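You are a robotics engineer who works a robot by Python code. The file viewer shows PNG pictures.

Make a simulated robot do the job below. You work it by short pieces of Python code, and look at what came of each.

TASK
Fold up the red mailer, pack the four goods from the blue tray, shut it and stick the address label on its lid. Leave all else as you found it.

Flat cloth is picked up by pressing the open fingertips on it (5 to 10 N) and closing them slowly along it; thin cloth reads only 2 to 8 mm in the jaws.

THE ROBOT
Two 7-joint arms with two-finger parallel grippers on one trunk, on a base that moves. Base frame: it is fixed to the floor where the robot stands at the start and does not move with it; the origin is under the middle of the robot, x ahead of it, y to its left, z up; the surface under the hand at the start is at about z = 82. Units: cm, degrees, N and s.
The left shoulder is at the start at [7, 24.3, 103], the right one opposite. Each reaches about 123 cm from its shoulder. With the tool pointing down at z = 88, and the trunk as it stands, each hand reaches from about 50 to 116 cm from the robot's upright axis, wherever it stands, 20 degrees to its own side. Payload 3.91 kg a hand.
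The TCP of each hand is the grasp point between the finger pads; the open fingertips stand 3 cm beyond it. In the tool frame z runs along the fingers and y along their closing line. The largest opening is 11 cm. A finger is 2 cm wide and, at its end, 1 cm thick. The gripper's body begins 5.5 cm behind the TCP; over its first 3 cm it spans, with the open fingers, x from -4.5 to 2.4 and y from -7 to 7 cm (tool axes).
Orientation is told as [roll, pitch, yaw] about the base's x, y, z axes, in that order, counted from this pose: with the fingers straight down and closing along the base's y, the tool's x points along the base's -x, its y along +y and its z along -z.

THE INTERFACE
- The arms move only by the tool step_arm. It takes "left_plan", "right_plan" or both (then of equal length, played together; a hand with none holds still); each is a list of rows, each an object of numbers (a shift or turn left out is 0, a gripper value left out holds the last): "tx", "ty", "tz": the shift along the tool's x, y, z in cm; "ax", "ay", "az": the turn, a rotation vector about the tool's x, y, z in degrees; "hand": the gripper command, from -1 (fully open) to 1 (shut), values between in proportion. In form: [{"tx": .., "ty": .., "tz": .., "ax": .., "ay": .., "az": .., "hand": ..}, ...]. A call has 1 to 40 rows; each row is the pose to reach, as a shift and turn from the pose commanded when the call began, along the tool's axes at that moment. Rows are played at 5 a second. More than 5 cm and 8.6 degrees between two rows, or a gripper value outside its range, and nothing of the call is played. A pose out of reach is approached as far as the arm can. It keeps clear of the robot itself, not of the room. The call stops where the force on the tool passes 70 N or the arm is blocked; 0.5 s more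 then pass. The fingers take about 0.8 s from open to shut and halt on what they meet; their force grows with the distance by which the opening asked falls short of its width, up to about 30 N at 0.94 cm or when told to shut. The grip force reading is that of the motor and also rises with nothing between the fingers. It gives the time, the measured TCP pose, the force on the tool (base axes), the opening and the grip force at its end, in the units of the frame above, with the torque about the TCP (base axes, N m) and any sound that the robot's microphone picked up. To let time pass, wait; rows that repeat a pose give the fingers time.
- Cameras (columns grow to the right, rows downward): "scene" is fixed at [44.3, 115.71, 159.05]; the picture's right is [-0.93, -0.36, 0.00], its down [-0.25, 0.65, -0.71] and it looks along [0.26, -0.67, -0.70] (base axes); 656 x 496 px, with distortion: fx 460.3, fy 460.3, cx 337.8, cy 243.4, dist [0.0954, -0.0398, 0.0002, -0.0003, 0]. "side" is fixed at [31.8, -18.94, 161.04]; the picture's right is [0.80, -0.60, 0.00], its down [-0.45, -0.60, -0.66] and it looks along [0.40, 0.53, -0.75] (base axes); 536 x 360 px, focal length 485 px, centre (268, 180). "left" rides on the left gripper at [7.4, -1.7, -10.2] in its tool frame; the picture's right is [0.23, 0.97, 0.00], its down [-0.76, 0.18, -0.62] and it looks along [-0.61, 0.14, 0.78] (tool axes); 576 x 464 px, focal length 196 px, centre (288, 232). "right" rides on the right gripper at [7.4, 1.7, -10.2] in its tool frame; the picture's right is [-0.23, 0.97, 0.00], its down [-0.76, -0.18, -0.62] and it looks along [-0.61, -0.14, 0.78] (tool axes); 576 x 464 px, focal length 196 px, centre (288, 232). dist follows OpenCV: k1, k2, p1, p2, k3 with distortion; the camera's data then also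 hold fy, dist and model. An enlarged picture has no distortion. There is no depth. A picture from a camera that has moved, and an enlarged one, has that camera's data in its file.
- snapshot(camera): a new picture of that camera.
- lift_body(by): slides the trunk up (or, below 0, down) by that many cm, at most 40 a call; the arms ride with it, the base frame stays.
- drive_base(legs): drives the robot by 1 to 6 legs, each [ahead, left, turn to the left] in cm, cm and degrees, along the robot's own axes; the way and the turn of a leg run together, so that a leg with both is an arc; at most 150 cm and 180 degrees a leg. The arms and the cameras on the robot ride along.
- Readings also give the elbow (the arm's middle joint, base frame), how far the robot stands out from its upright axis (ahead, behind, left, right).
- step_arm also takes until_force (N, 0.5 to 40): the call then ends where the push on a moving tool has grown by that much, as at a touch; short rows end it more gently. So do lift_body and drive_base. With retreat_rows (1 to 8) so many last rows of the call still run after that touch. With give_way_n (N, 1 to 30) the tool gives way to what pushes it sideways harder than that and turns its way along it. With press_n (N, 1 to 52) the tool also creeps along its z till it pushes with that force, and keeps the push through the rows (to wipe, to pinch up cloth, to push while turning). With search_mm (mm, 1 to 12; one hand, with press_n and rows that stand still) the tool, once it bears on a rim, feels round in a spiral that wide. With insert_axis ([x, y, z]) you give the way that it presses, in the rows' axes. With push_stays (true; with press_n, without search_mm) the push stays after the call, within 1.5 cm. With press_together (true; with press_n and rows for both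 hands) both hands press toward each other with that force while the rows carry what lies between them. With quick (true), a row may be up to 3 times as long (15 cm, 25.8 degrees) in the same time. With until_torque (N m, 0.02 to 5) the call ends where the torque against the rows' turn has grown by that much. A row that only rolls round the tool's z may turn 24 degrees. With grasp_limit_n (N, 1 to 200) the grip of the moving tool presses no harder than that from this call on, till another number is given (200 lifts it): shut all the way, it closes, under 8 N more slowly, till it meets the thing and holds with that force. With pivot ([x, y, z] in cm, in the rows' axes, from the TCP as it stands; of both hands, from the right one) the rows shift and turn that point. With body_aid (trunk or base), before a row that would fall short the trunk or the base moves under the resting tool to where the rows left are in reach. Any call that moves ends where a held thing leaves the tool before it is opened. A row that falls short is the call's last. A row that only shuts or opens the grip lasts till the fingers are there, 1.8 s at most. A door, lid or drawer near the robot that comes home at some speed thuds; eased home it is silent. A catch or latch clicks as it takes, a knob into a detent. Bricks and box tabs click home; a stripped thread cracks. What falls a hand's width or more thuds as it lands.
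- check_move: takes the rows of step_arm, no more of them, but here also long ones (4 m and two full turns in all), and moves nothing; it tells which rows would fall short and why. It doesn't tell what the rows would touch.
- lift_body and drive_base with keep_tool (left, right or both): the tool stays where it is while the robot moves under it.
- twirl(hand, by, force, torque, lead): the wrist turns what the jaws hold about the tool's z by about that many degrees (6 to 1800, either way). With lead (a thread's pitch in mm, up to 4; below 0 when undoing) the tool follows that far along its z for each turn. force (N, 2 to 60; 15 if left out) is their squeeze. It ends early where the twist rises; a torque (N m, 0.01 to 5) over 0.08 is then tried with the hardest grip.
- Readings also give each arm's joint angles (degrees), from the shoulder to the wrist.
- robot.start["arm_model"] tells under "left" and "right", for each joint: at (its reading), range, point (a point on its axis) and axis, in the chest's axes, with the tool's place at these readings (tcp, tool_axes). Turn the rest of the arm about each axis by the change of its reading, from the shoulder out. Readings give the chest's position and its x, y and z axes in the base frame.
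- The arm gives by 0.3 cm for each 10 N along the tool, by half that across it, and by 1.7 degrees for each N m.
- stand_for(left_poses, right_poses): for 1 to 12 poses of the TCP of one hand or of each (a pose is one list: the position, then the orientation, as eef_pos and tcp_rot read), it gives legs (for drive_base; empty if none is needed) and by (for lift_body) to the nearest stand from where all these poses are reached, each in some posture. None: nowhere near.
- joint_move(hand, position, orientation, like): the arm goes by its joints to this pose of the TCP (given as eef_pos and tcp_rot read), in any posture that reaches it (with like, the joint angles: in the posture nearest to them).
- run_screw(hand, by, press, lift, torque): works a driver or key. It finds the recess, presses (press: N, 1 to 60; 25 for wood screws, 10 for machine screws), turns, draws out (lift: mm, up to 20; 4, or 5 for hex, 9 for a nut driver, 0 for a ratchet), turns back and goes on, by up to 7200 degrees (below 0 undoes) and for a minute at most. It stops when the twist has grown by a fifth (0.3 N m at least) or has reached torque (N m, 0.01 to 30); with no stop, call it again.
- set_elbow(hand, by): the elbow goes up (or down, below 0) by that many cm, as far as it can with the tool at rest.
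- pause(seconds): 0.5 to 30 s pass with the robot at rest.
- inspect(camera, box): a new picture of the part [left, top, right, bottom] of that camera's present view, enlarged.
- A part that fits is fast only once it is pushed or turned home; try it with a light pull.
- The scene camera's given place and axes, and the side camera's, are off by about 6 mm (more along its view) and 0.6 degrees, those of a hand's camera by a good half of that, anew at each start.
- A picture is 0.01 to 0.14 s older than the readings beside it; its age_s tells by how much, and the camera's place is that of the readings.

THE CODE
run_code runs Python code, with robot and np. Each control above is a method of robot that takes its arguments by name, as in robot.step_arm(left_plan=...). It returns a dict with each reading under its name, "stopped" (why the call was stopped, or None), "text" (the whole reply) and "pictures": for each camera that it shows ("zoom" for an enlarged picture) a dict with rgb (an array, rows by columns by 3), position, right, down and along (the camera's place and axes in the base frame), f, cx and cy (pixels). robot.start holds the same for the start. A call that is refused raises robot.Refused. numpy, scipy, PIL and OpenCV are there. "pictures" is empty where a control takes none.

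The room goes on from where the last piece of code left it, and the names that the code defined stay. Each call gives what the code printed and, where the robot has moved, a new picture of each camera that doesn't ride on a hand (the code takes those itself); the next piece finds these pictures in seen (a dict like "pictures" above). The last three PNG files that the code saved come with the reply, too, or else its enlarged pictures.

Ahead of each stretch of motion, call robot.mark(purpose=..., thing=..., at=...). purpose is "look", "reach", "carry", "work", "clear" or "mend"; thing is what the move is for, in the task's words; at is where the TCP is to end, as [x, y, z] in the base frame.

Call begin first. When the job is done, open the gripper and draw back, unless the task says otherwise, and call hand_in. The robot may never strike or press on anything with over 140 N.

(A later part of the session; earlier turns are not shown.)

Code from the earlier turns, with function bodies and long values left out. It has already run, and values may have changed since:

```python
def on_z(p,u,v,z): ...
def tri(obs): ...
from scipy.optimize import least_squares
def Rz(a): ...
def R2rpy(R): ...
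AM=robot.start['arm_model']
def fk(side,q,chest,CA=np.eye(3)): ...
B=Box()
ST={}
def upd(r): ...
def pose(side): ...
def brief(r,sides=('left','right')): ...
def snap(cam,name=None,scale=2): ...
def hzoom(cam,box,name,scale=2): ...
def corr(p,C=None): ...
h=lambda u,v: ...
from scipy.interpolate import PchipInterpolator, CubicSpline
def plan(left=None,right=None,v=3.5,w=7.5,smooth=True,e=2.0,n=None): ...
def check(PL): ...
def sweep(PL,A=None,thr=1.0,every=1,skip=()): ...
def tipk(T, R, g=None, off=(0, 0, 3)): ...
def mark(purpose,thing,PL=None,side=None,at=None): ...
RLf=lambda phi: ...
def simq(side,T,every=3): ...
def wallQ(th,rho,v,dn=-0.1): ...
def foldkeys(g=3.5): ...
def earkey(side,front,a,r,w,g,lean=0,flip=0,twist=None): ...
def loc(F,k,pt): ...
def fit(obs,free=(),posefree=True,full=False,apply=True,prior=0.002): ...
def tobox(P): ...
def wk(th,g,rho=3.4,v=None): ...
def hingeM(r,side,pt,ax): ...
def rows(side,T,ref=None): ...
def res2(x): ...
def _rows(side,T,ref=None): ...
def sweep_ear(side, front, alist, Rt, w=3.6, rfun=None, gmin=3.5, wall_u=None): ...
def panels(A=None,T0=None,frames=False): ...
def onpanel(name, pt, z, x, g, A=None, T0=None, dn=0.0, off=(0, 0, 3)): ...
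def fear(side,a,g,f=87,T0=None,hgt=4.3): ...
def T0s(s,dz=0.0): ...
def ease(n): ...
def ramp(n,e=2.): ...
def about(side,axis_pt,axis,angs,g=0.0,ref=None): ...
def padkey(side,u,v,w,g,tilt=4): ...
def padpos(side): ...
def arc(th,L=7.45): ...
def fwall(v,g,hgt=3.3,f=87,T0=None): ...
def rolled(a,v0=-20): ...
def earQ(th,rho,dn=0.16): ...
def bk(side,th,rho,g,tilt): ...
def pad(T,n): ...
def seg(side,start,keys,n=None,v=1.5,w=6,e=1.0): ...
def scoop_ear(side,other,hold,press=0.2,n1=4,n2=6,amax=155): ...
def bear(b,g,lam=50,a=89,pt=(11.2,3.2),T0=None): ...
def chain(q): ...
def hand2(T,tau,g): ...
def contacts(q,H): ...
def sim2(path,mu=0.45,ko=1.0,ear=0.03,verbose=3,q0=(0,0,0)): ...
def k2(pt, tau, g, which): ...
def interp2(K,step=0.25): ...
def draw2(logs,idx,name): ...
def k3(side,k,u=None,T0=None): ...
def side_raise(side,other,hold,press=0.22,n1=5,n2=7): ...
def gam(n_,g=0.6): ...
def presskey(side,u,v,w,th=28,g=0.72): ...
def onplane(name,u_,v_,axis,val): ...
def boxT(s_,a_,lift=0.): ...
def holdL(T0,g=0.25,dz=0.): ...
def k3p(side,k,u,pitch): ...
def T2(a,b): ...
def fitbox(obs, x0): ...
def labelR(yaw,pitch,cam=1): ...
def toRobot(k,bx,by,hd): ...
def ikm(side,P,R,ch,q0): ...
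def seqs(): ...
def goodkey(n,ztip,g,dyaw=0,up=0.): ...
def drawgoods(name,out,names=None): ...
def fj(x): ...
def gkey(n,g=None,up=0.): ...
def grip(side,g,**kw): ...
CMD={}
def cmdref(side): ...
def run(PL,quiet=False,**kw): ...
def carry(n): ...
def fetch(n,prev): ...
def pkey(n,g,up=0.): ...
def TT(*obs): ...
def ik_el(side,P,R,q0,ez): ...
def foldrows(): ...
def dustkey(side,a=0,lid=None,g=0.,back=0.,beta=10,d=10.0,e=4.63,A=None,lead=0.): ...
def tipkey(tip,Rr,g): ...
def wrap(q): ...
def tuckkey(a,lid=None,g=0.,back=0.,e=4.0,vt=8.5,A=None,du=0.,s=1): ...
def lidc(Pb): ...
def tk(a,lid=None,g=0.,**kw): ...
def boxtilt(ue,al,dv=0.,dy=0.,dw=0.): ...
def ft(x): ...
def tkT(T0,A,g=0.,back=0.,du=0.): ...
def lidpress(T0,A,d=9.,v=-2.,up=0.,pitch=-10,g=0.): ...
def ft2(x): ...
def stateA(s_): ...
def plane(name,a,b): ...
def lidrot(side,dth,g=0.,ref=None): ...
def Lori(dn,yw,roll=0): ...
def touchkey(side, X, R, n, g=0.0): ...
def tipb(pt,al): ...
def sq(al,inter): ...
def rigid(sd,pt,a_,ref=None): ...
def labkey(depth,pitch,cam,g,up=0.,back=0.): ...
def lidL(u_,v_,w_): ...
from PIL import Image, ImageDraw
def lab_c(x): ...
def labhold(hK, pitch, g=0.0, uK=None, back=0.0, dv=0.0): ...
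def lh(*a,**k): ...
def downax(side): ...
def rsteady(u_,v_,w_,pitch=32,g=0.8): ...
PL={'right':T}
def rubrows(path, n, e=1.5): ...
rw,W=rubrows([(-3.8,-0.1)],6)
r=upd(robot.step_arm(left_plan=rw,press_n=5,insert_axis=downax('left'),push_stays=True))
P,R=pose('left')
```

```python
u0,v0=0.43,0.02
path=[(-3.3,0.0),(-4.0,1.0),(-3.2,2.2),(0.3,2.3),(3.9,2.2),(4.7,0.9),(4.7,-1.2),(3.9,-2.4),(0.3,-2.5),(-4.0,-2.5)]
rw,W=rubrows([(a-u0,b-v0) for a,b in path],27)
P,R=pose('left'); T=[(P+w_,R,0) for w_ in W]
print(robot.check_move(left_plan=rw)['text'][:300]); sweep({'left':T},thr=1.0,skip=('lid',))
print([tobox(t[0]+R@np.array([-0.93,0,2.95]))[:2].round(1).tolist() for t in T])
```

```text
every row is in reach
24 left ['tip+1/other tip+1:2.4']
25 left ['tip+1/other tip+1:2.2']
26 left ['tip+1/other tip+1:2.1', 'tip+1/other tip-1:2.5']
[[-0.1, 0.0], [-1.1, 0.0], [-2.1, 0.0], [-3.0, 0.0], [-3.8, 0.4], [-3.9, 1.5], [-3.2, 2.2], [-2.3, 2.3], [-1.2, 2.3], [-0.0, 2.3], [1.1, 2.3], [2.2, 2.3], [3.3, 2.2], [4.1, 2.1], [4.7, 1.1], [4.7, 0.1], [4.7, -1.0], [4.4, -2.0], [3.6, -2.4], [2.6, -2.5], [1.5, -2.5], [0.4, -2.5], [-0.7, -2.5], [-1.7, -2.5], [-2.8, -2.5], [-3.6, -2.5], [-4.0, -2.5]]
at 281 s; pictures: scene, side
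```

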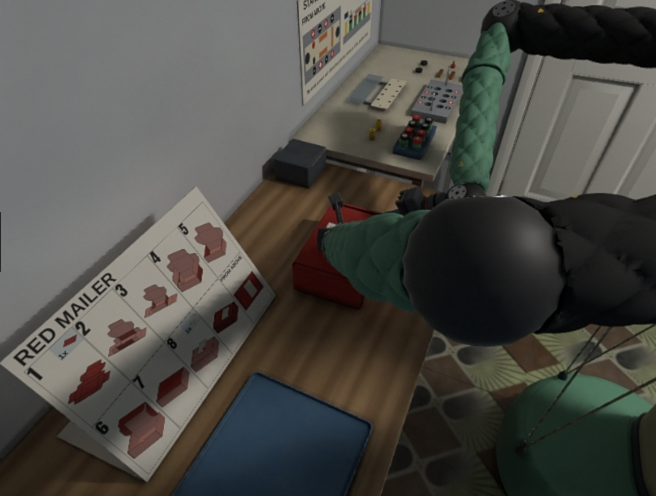

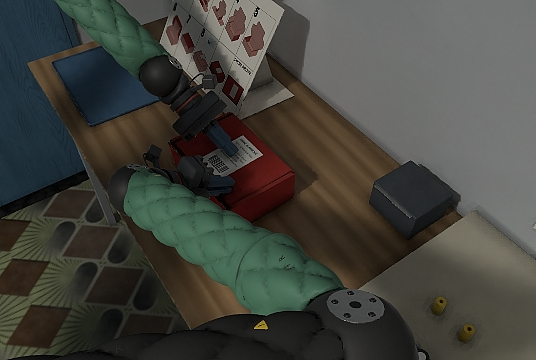

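```python
mark('work','address label',at=T[-1][0])
r=upd(robot.step_arm(left_plan=rw,press_n=5,insert_axis=downax('left'))); CMD.pop('left',None); brief(r)
P,R=pose('left'); print('L tip',tobox(P+R@np.array([-0.93,0,2.95])).round(2))
pa=hzoom('side',[180,105,310,215],'sd_l10',scale=2); pr_=snap('right','rt_l10'); pl_=snap('left','lf_l10')
```

```text
t 287.0 stopped: None
  left [64.61, 42.88, 88.27] [-0.1, 52.1, 110.3] F [0.7, 0.4, 3.9] T [-0.07, -0.05, -0.02] w 0.02 g 23.7 q [103, 40, -136, 110, -142, -2, 47] el [40, 91, 132]
  right [61.53, 36.54, 88.25] [58.0, 0.0, -89.6] F [-2.9, 0.6, 6.9] T [-0.02, -0.04, 0.02] w 0.74 g 0.0 q [83, 25, -114, 118, 13, -85, -159] el [47, -10, 118]
  >> left joints allow a turn about the tool's z of: [240.0, -160.0]
L tip [-4.09 -2.42  7.47]
at 287 s; pictures: scene, side, sd_l10.png, rt_l10.png, lf_l10.png
```

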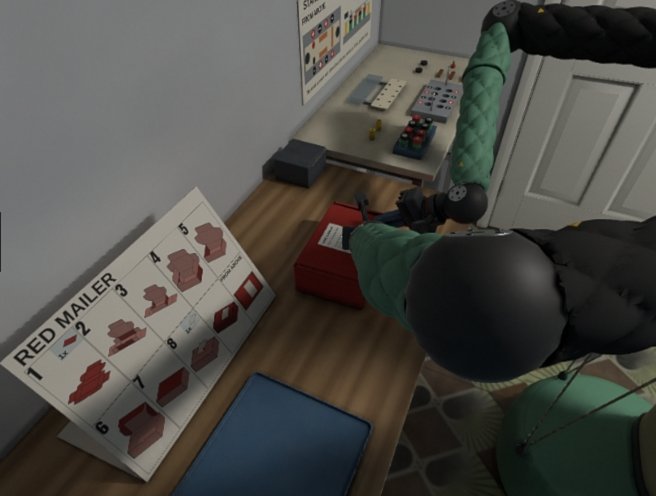

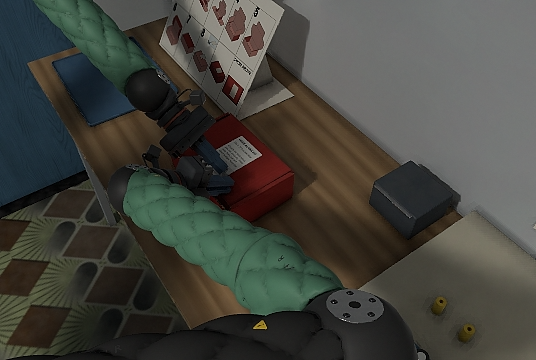

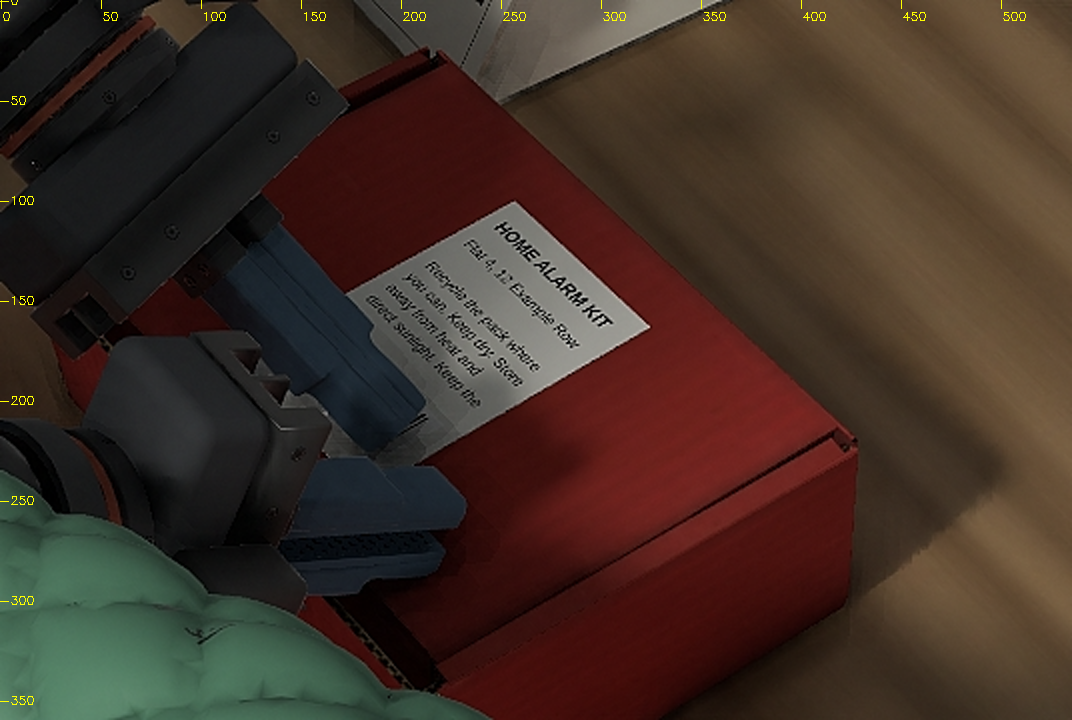

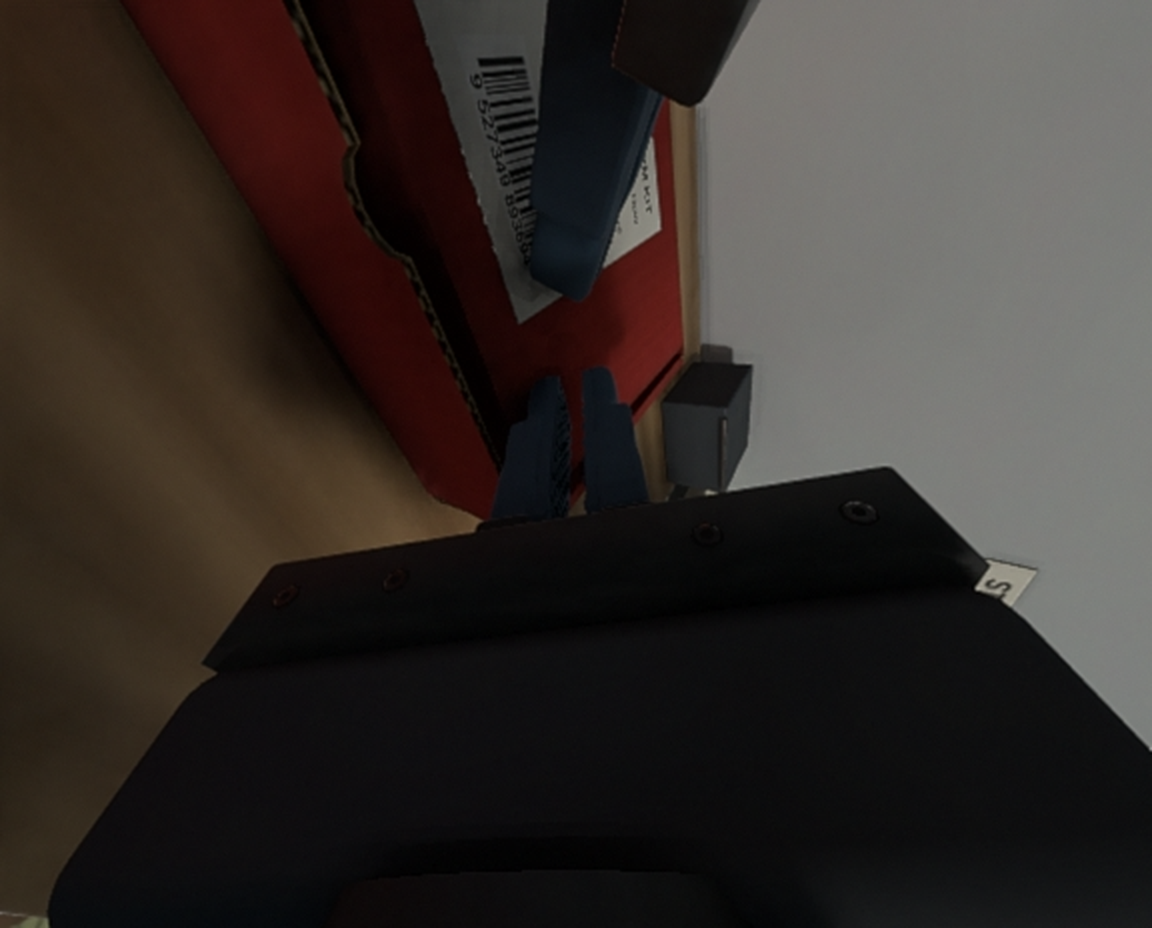

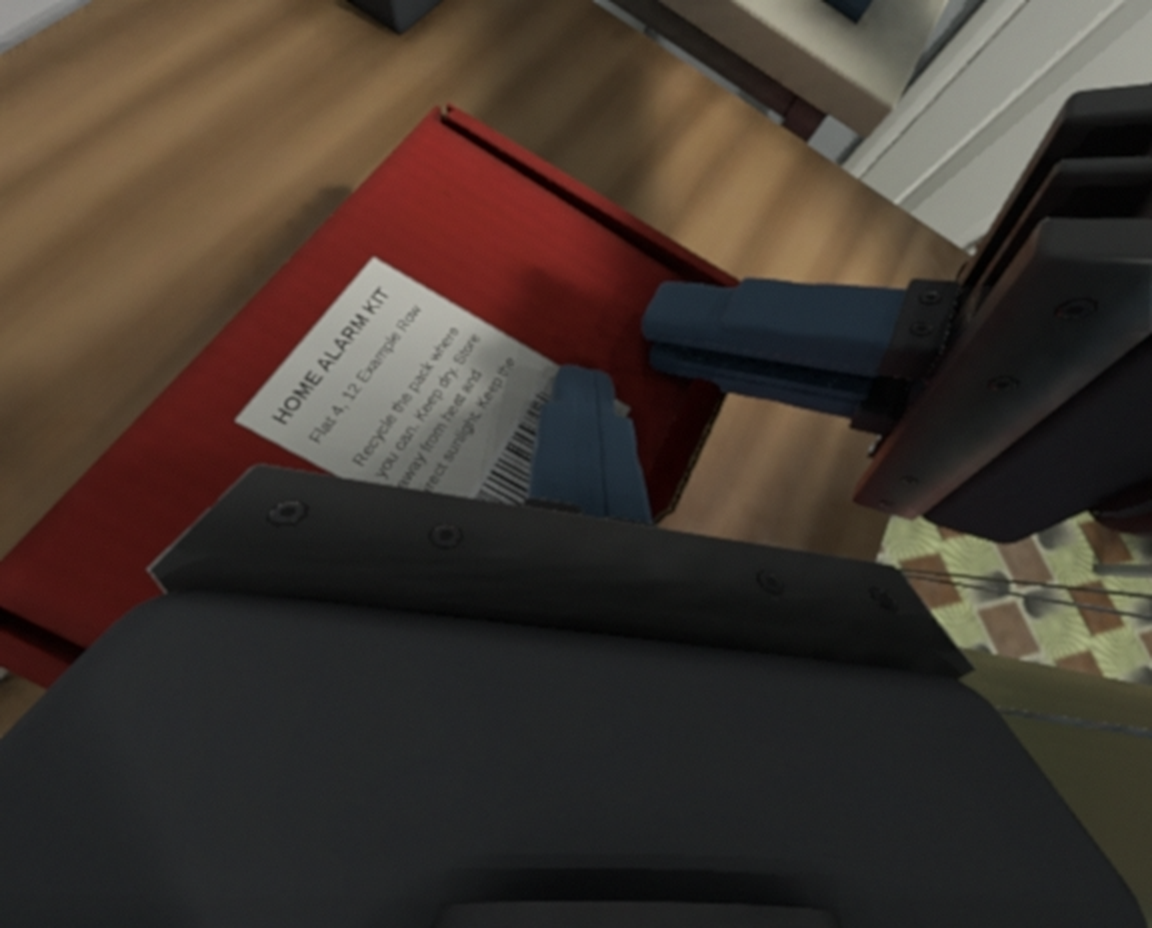

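```python
PLf,RLf=cmdref('left'); PRt,RRt=cmdref('right')
KL=[(PLf+np.array([-0.1,0.6,1.6]),RLf,0),(PLf+np.array([-0.8,5,6.5]),RLf,4),(PLf+np.array([-2,16,14]),RLf,11)]
KR=[(PRt+np.array([-0.4,-0.3,1.6]),RRt,0.8),(PRt+np.array([-2.5,-4,7]),RRt,4),(PRt+np.array([-6,-15,13]),RRt,11)]
TL=seg('left',(PLf,RLf,0),KL,n=13,e=2); TR=seg('right',(PRt,RRt,0.8),KR,n=13,e=2)
PL={'left':TL,'right':TR}; check(PL); sweep(PL,thr=1.0); simq('left',TL,4); simq('right',TR,4)
print(rows('left',TL)[-1],rows('right',TR)[-1])
```

```text
13 rows: left hand would fall short: row 8, 9, 10, 11, 12, 13 (row 8: joint 3, 5 at its end (1 is at the shoulder); short by 1.2 cm and 1.0 degrees; another posture of the arm reaches the last pose; with body_aid the robot looks for a place from which the rows are in reach)
0 left ['tip+1/lid:0.4', 'tip-1/lid:0.4', 'tip+1/other tip+1:2.4']
0 right ['tip-1/lid:0.3', 'tip-1/tuck:0.9', 'tip+1/other tip+1:2.5']
0 [ 103.   39. -137.  109. -142.   -3.   48.] 0.01 10 [ 41.  90. 133.]
4 [ 113.   40. -146.  112. -142.   -8.   51.] 0.01 1 [ 38.  92. 140.]
8 [ 119.   48. -147.  114. -164.  -12.   70.] 1.35 0 [ 32.  97. 141.]
12 [ 120.   54. -147.  114. -164.  -15.   68.] 4.05 0 [ 28. 101. 140.]
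0 [  83.   25. -115.  117.   13.  -84. -159.] 0.0 13 [ 47. -10. 118.]
4 [  87.   30. -113.  125.   16.  -86. -161.] 0.0 11 [ 46. -14. 122.]
8 [  91.   38. -113.  132.   18.  -85. -163.] 0.0 9 [ 42. -21. 125.]
12 [  94.   46. -114.  136.   18.  -83. -165.] 0.0 7 [ 38. -26. 126.]
{'tx': 1.403, 'ty': -3.712, 'tz': -20.982, 'ax': -0.0, 'ay': 0.0, 'az': -0.0} {'tx': -14.958, 'ty': 7.79, 'tz': -12.066, 'ax': 0.0, 'ay': 0.0, 'az': -0.0}
at 287 s; pictures: scene, side
```

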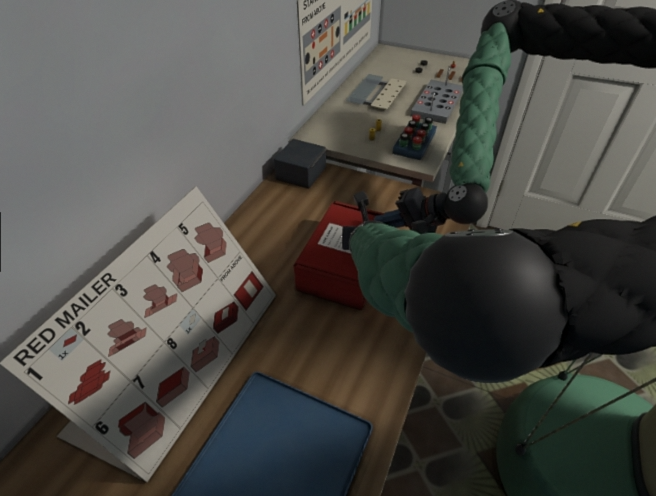

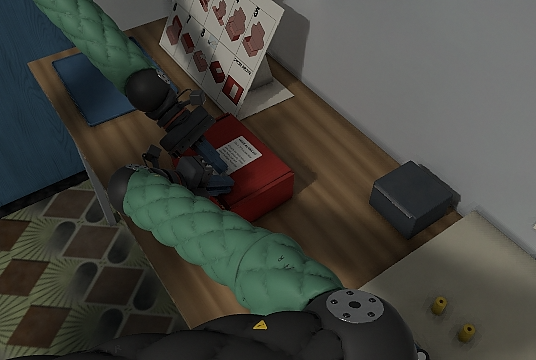

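```python
print(AM['left']['range'])
ch=np.array(ST['chest position']); 
CAk=[k for k in ST if k.startswith('chest')]; print({k:ST[k] for k in CAk})
qL=np.array(ST['left_joint angles'],float)
p0,r0,_=fk('left',qL,ch)
tgt=p0+np.array([-4,15,14])
wts=np.array([1,1,2,1,2,1,2.])
s=least_squares(lambda q:np.r_[(fk('left',q,ch)[0]-tgt)*3,(q-qL)*wts*0.1,(q[5]+18)*0.15],qL); qT=s.x; print(qT.round(0))
KL=[]
for t,g in ((0.1,0),(0.45,4),(1,11)):
    p,r_,pts=fk('left',qL+(qT-qL)*t,ch); KL.append((PLf+(p-p0),r_@r0.T@RLf,g)); print((p-p0).round(1),np.round(R2rpy(KL[-1][1])),pts[3].round(0))
TL=seg('left',(PLf,RLf,0),KL,n=13,e=2)
PL={'left':TL,'right':TR}; check(PL); sweep(PL,thr=1.0)
print([x.get('hand') for x in rows('left',TL)],[x.get('hand') for x in rows('right',TR)])
```

```text
[[-66.0, 170.0], [-23.0, 147.0], [-147.0, 147.0], [2.0, 144.0], [-164.0, 164.0], [-115.0, 115.0], [-172.0, 172.0]]
{'chest position': [-8.66, 34.62, 124.92], 'chest axes': [[1.0, -0.0027, -0.0089], [0.0027, 1.0, -0.0015], [0.0089, 0.0015, 1.0]]}
[ 112.   65. -137.  119. -142.  -15.   47.]
[-0.1  1.7  1.4] [  1.  54. 112.] [ 39.  93. 133.]
[-0.9  7.3  6.4] [  5.  61. 118.] [ 33.  99. 134.]
[-4. 15. 14.] [ 15.  72. 132.] [ 22. 106. 132.]
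13 rows: every row is in reach
0 left ['tip+1/lid:0.2', 'tip-1/lid:0.2']
0 right ['tip-1/lid:0.3', 'tip-1/tuck:0.9']
[None, None, 0.8456, 0.6619, 0.4782, 0.2932, 0.0784, -0.1392, -0.3558, -0.5714, -0.7861, -0.9288, -1.0] [None, None, 0.6607, 0.5005, 0.3357, 0.1394, -0.0628, -0.2596, -0.4517, -0.6391, -0.822, -1.0, None]
at 287 s; pictures: scene, side
```

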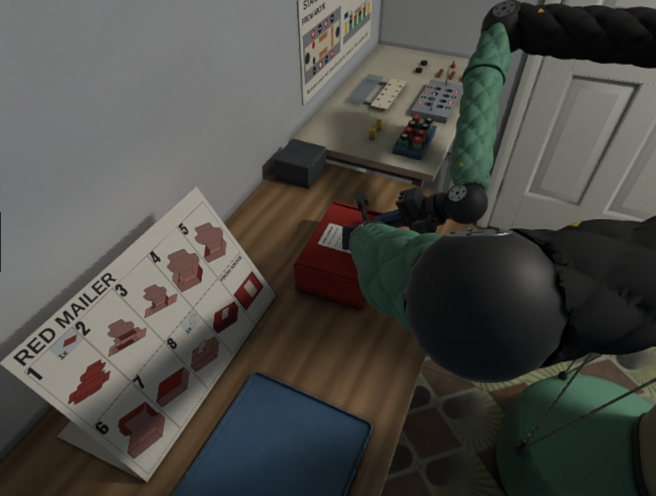

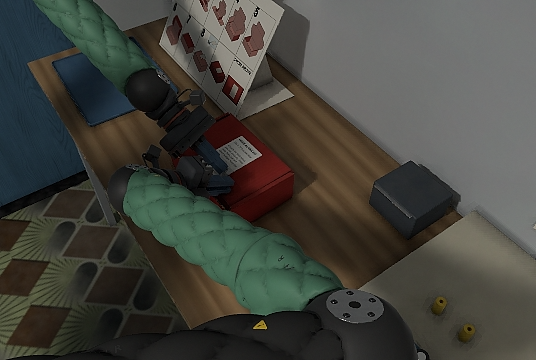

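```python
ps=snap('side'); qs=corr(ps)
for uv in ((2,212),(45,193),(88,176)): print(on_z(qs,*uv,0).round(1))
for uv in ((28,62),(165,17)): print('table',on_z(qs,*uv,77.9).round(1))
```

```text
[ 18.  145.8   0. ]
[ 36.  145.1   0. ]
[ 54.7 143.2   0. ]
table [ 47.8 116.6  77.9]
table [ 91.2 114.3  77.9]
at 287 s; pictures: none, as the robot has not moved
```

```python
mark('clear','red mailer',PL,'left')
r=run(PL)
pa=hzoom('side',[160,100,310,240],'sd_end',scale=2); pb=hzoom('scene',[282,190,408,312],'sc_end',scale=2); pl_=snap('left','lf_end')
```

```text
t 290.5 stopped: None
  left [60.5, 57.84, 102.15] [15.0, 72.0, 131.5] F [-0.4, -0.1, 0.9] T [0.03, 0.0, 0.01] w 10.99 g 0.1 q [113, 64, -138, 119, -142, -15, 47] el [22, 106, 132]
  right [55.65, 21.65, 100.96] [57.8, 0.1, -89.4] F [1.1, 0.4, 1.4] T [0.0, 0.03, 0.01] w 11.0 g 0.0 q [96, 45, -116, 137, 18, -82, -164] el [37, -26, 128]
  >> left joints allow a turn about the tool's z of: [240.0, -140.0] | right joints allow a turn about the tool's z of: [360.0, -30.0]
  off left [-0.15  0.03 -0.02] 0.3
  off right [-0.    0.12 -0.14] 0.3
at 291 s; pictures: scene, side, sd_end.png, sc_end.png, lf_end.png
```

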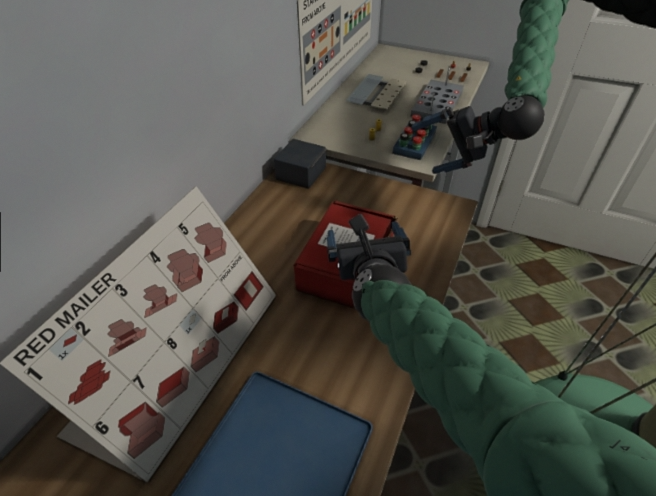

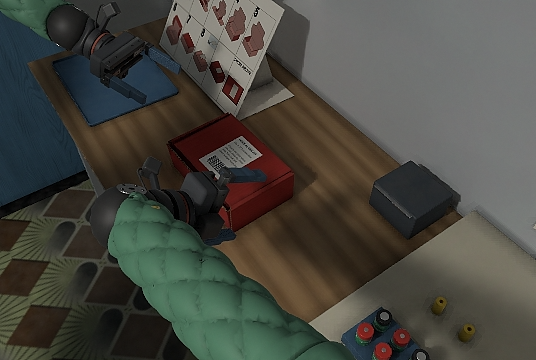

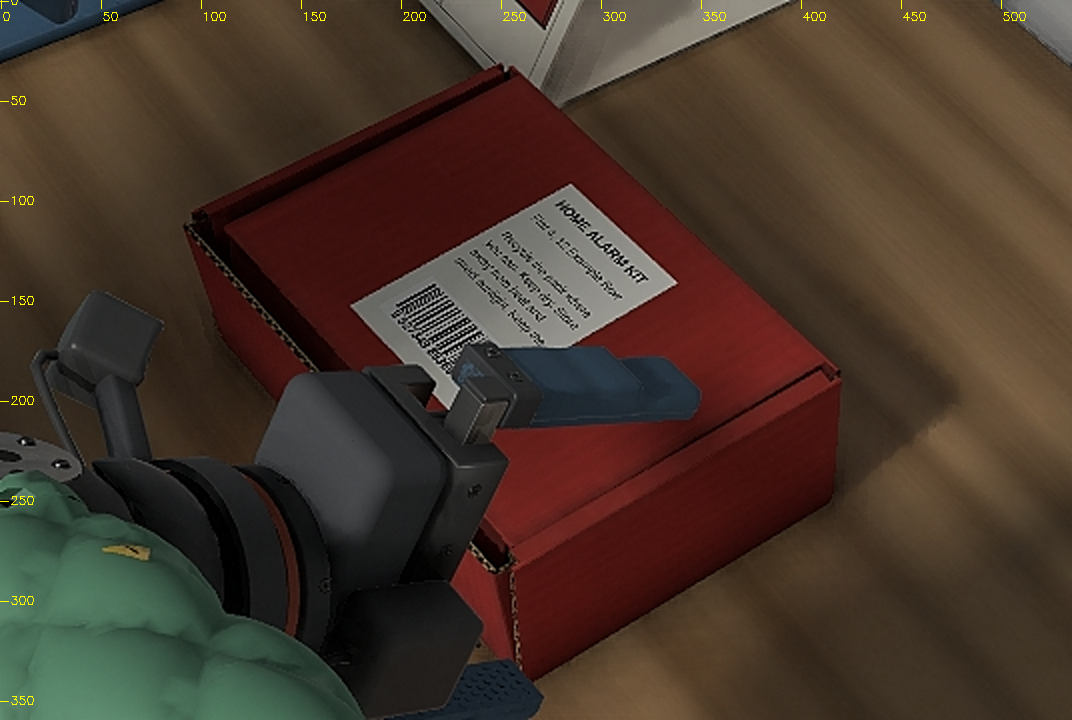

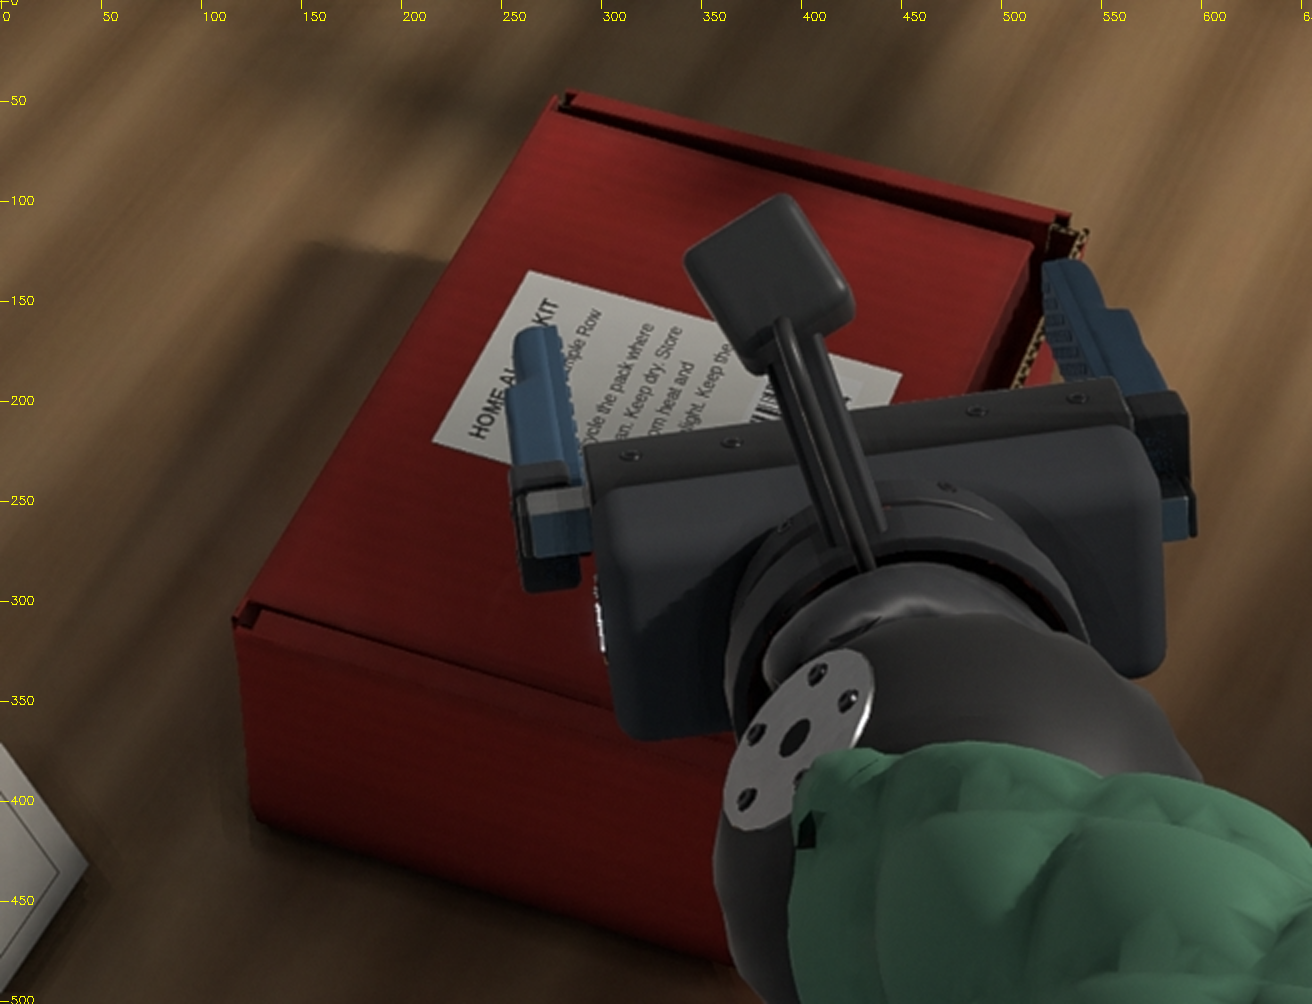

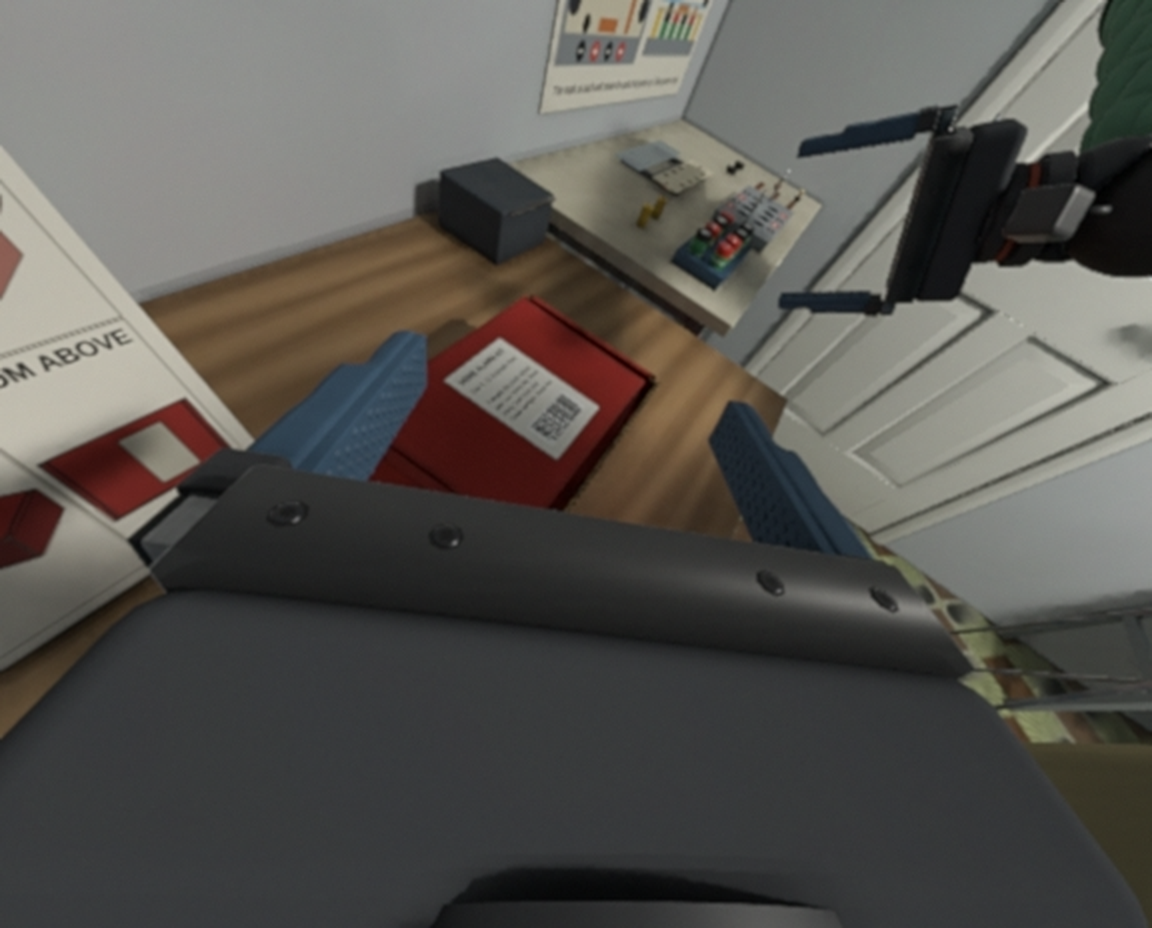

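```python
qa,qb=corr(pa),corr(pb)
pts={'lidBR':((822,365),(551,110)),'lidFR':((503,533),(1033,243)),'lidBL':((520,75),(250,600)),'wallFR':((513,562),(1070,213)),'labFL':((570,184),(432,441)),'labFR':((677,283),(528,270))}
for k,(a,b) in pts.items():
    X,e=tri([(qa,*h(*a)),(qb,*h(*b))]); print(k,X.round(2),np.round(e,2),'box',tobox(X).round(2))
print('labNR',tobox(on_z(qb,*h(902,373),85.85)).round(2),'labNL',tobox(on_z(qa,*h(350,305),85.85)).round(2))
for cam in ('scene','side'):
    a=np.asarray(robot.start['pictures'][cam]['rgb']).astype('uint8'); b=np.asarray(snap(cam)['rgb']).astype('uint8')
    Image.fromarray(np.concatenate([a,b],1)).resize((int(a.shape[1]*2*1.3),int(a.shape[0]*1.3)),Image.LANCZOS).save('cmp_'+cam+'.png')
pr_=snap('right','rt_end')
```

```text
lidBR [76.77 32.65 85.84] [0.07 0.07] box [  7.4  -11.08   7.59]
lidFR [61.44 33.18 85.9 ] [0.03 0.03] box [ -7.93 -10.45   7.65]
lidBL [76.86 54.6  85.87] [0.04 0.04] box [ 7.63 10.88  7.62]
wallFR [60.81 31.66 86.08] [0.1 0.1] box [ -8.57 -11.96   7.83]
labFL [74.59 47.36 85.96] [0.02 0.02] box [5.31 3.65 7.71]
labFR [74.72 39.8  85.96] [0.03 0.03] box [ 5.4  -3.92  7.71]
labNR [-6.01 -3.78  7.6 ] labNL [-6.08  3.38  7.6 ]
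at 291 s; pictures: cmp_scene.png, cmp_side.png, rt_end.png
```

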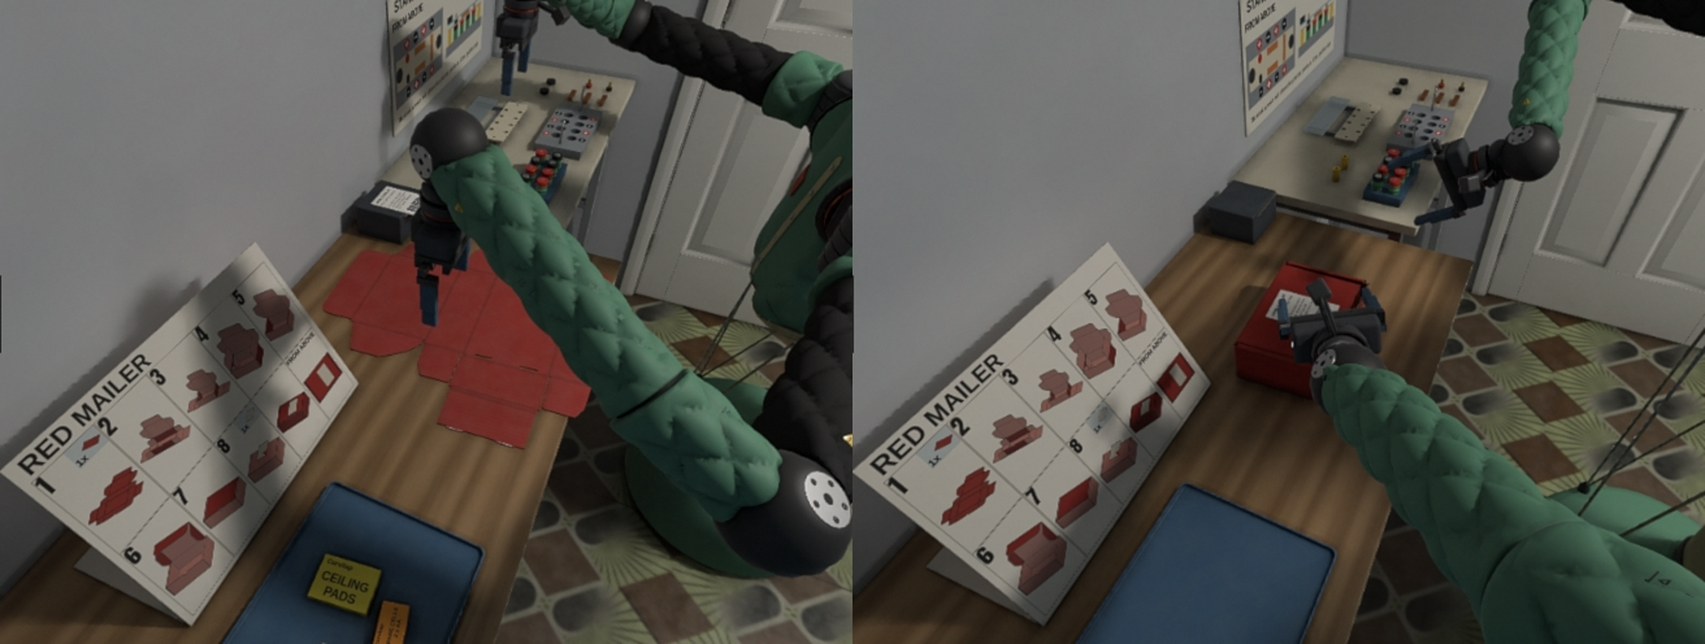

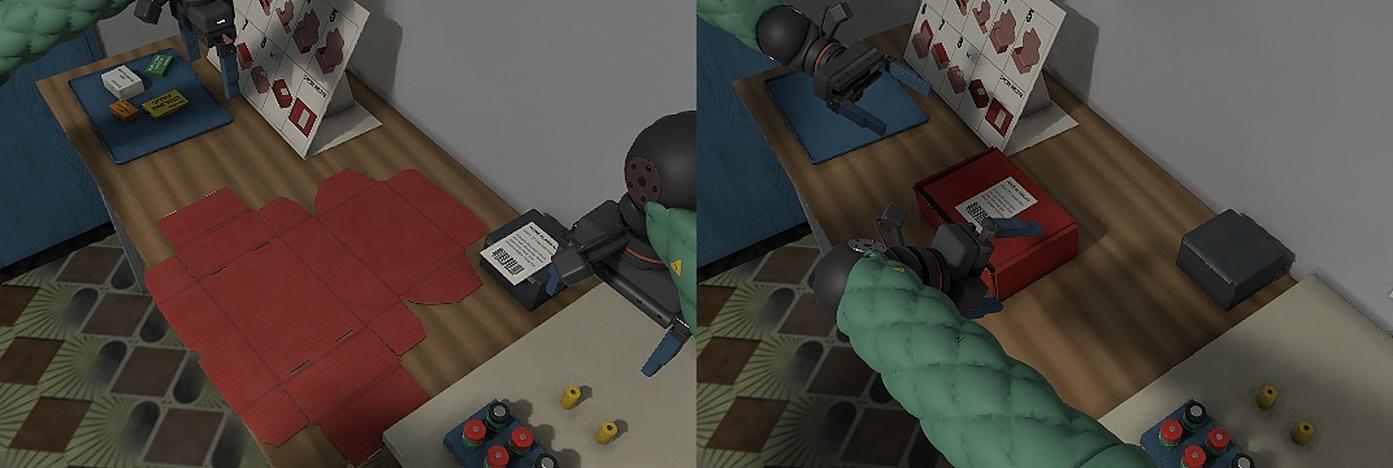

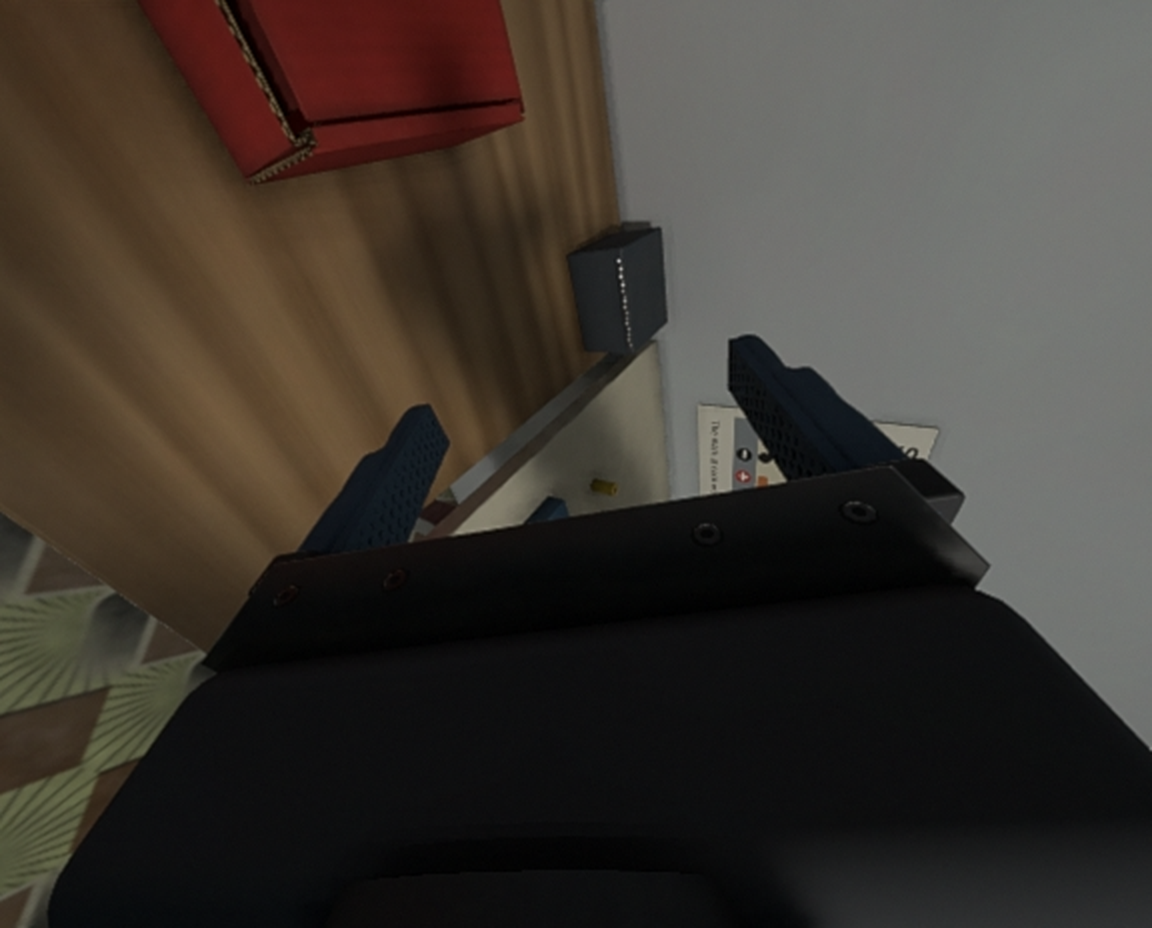

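Request:
hand_in()

```text
Handed in.
```

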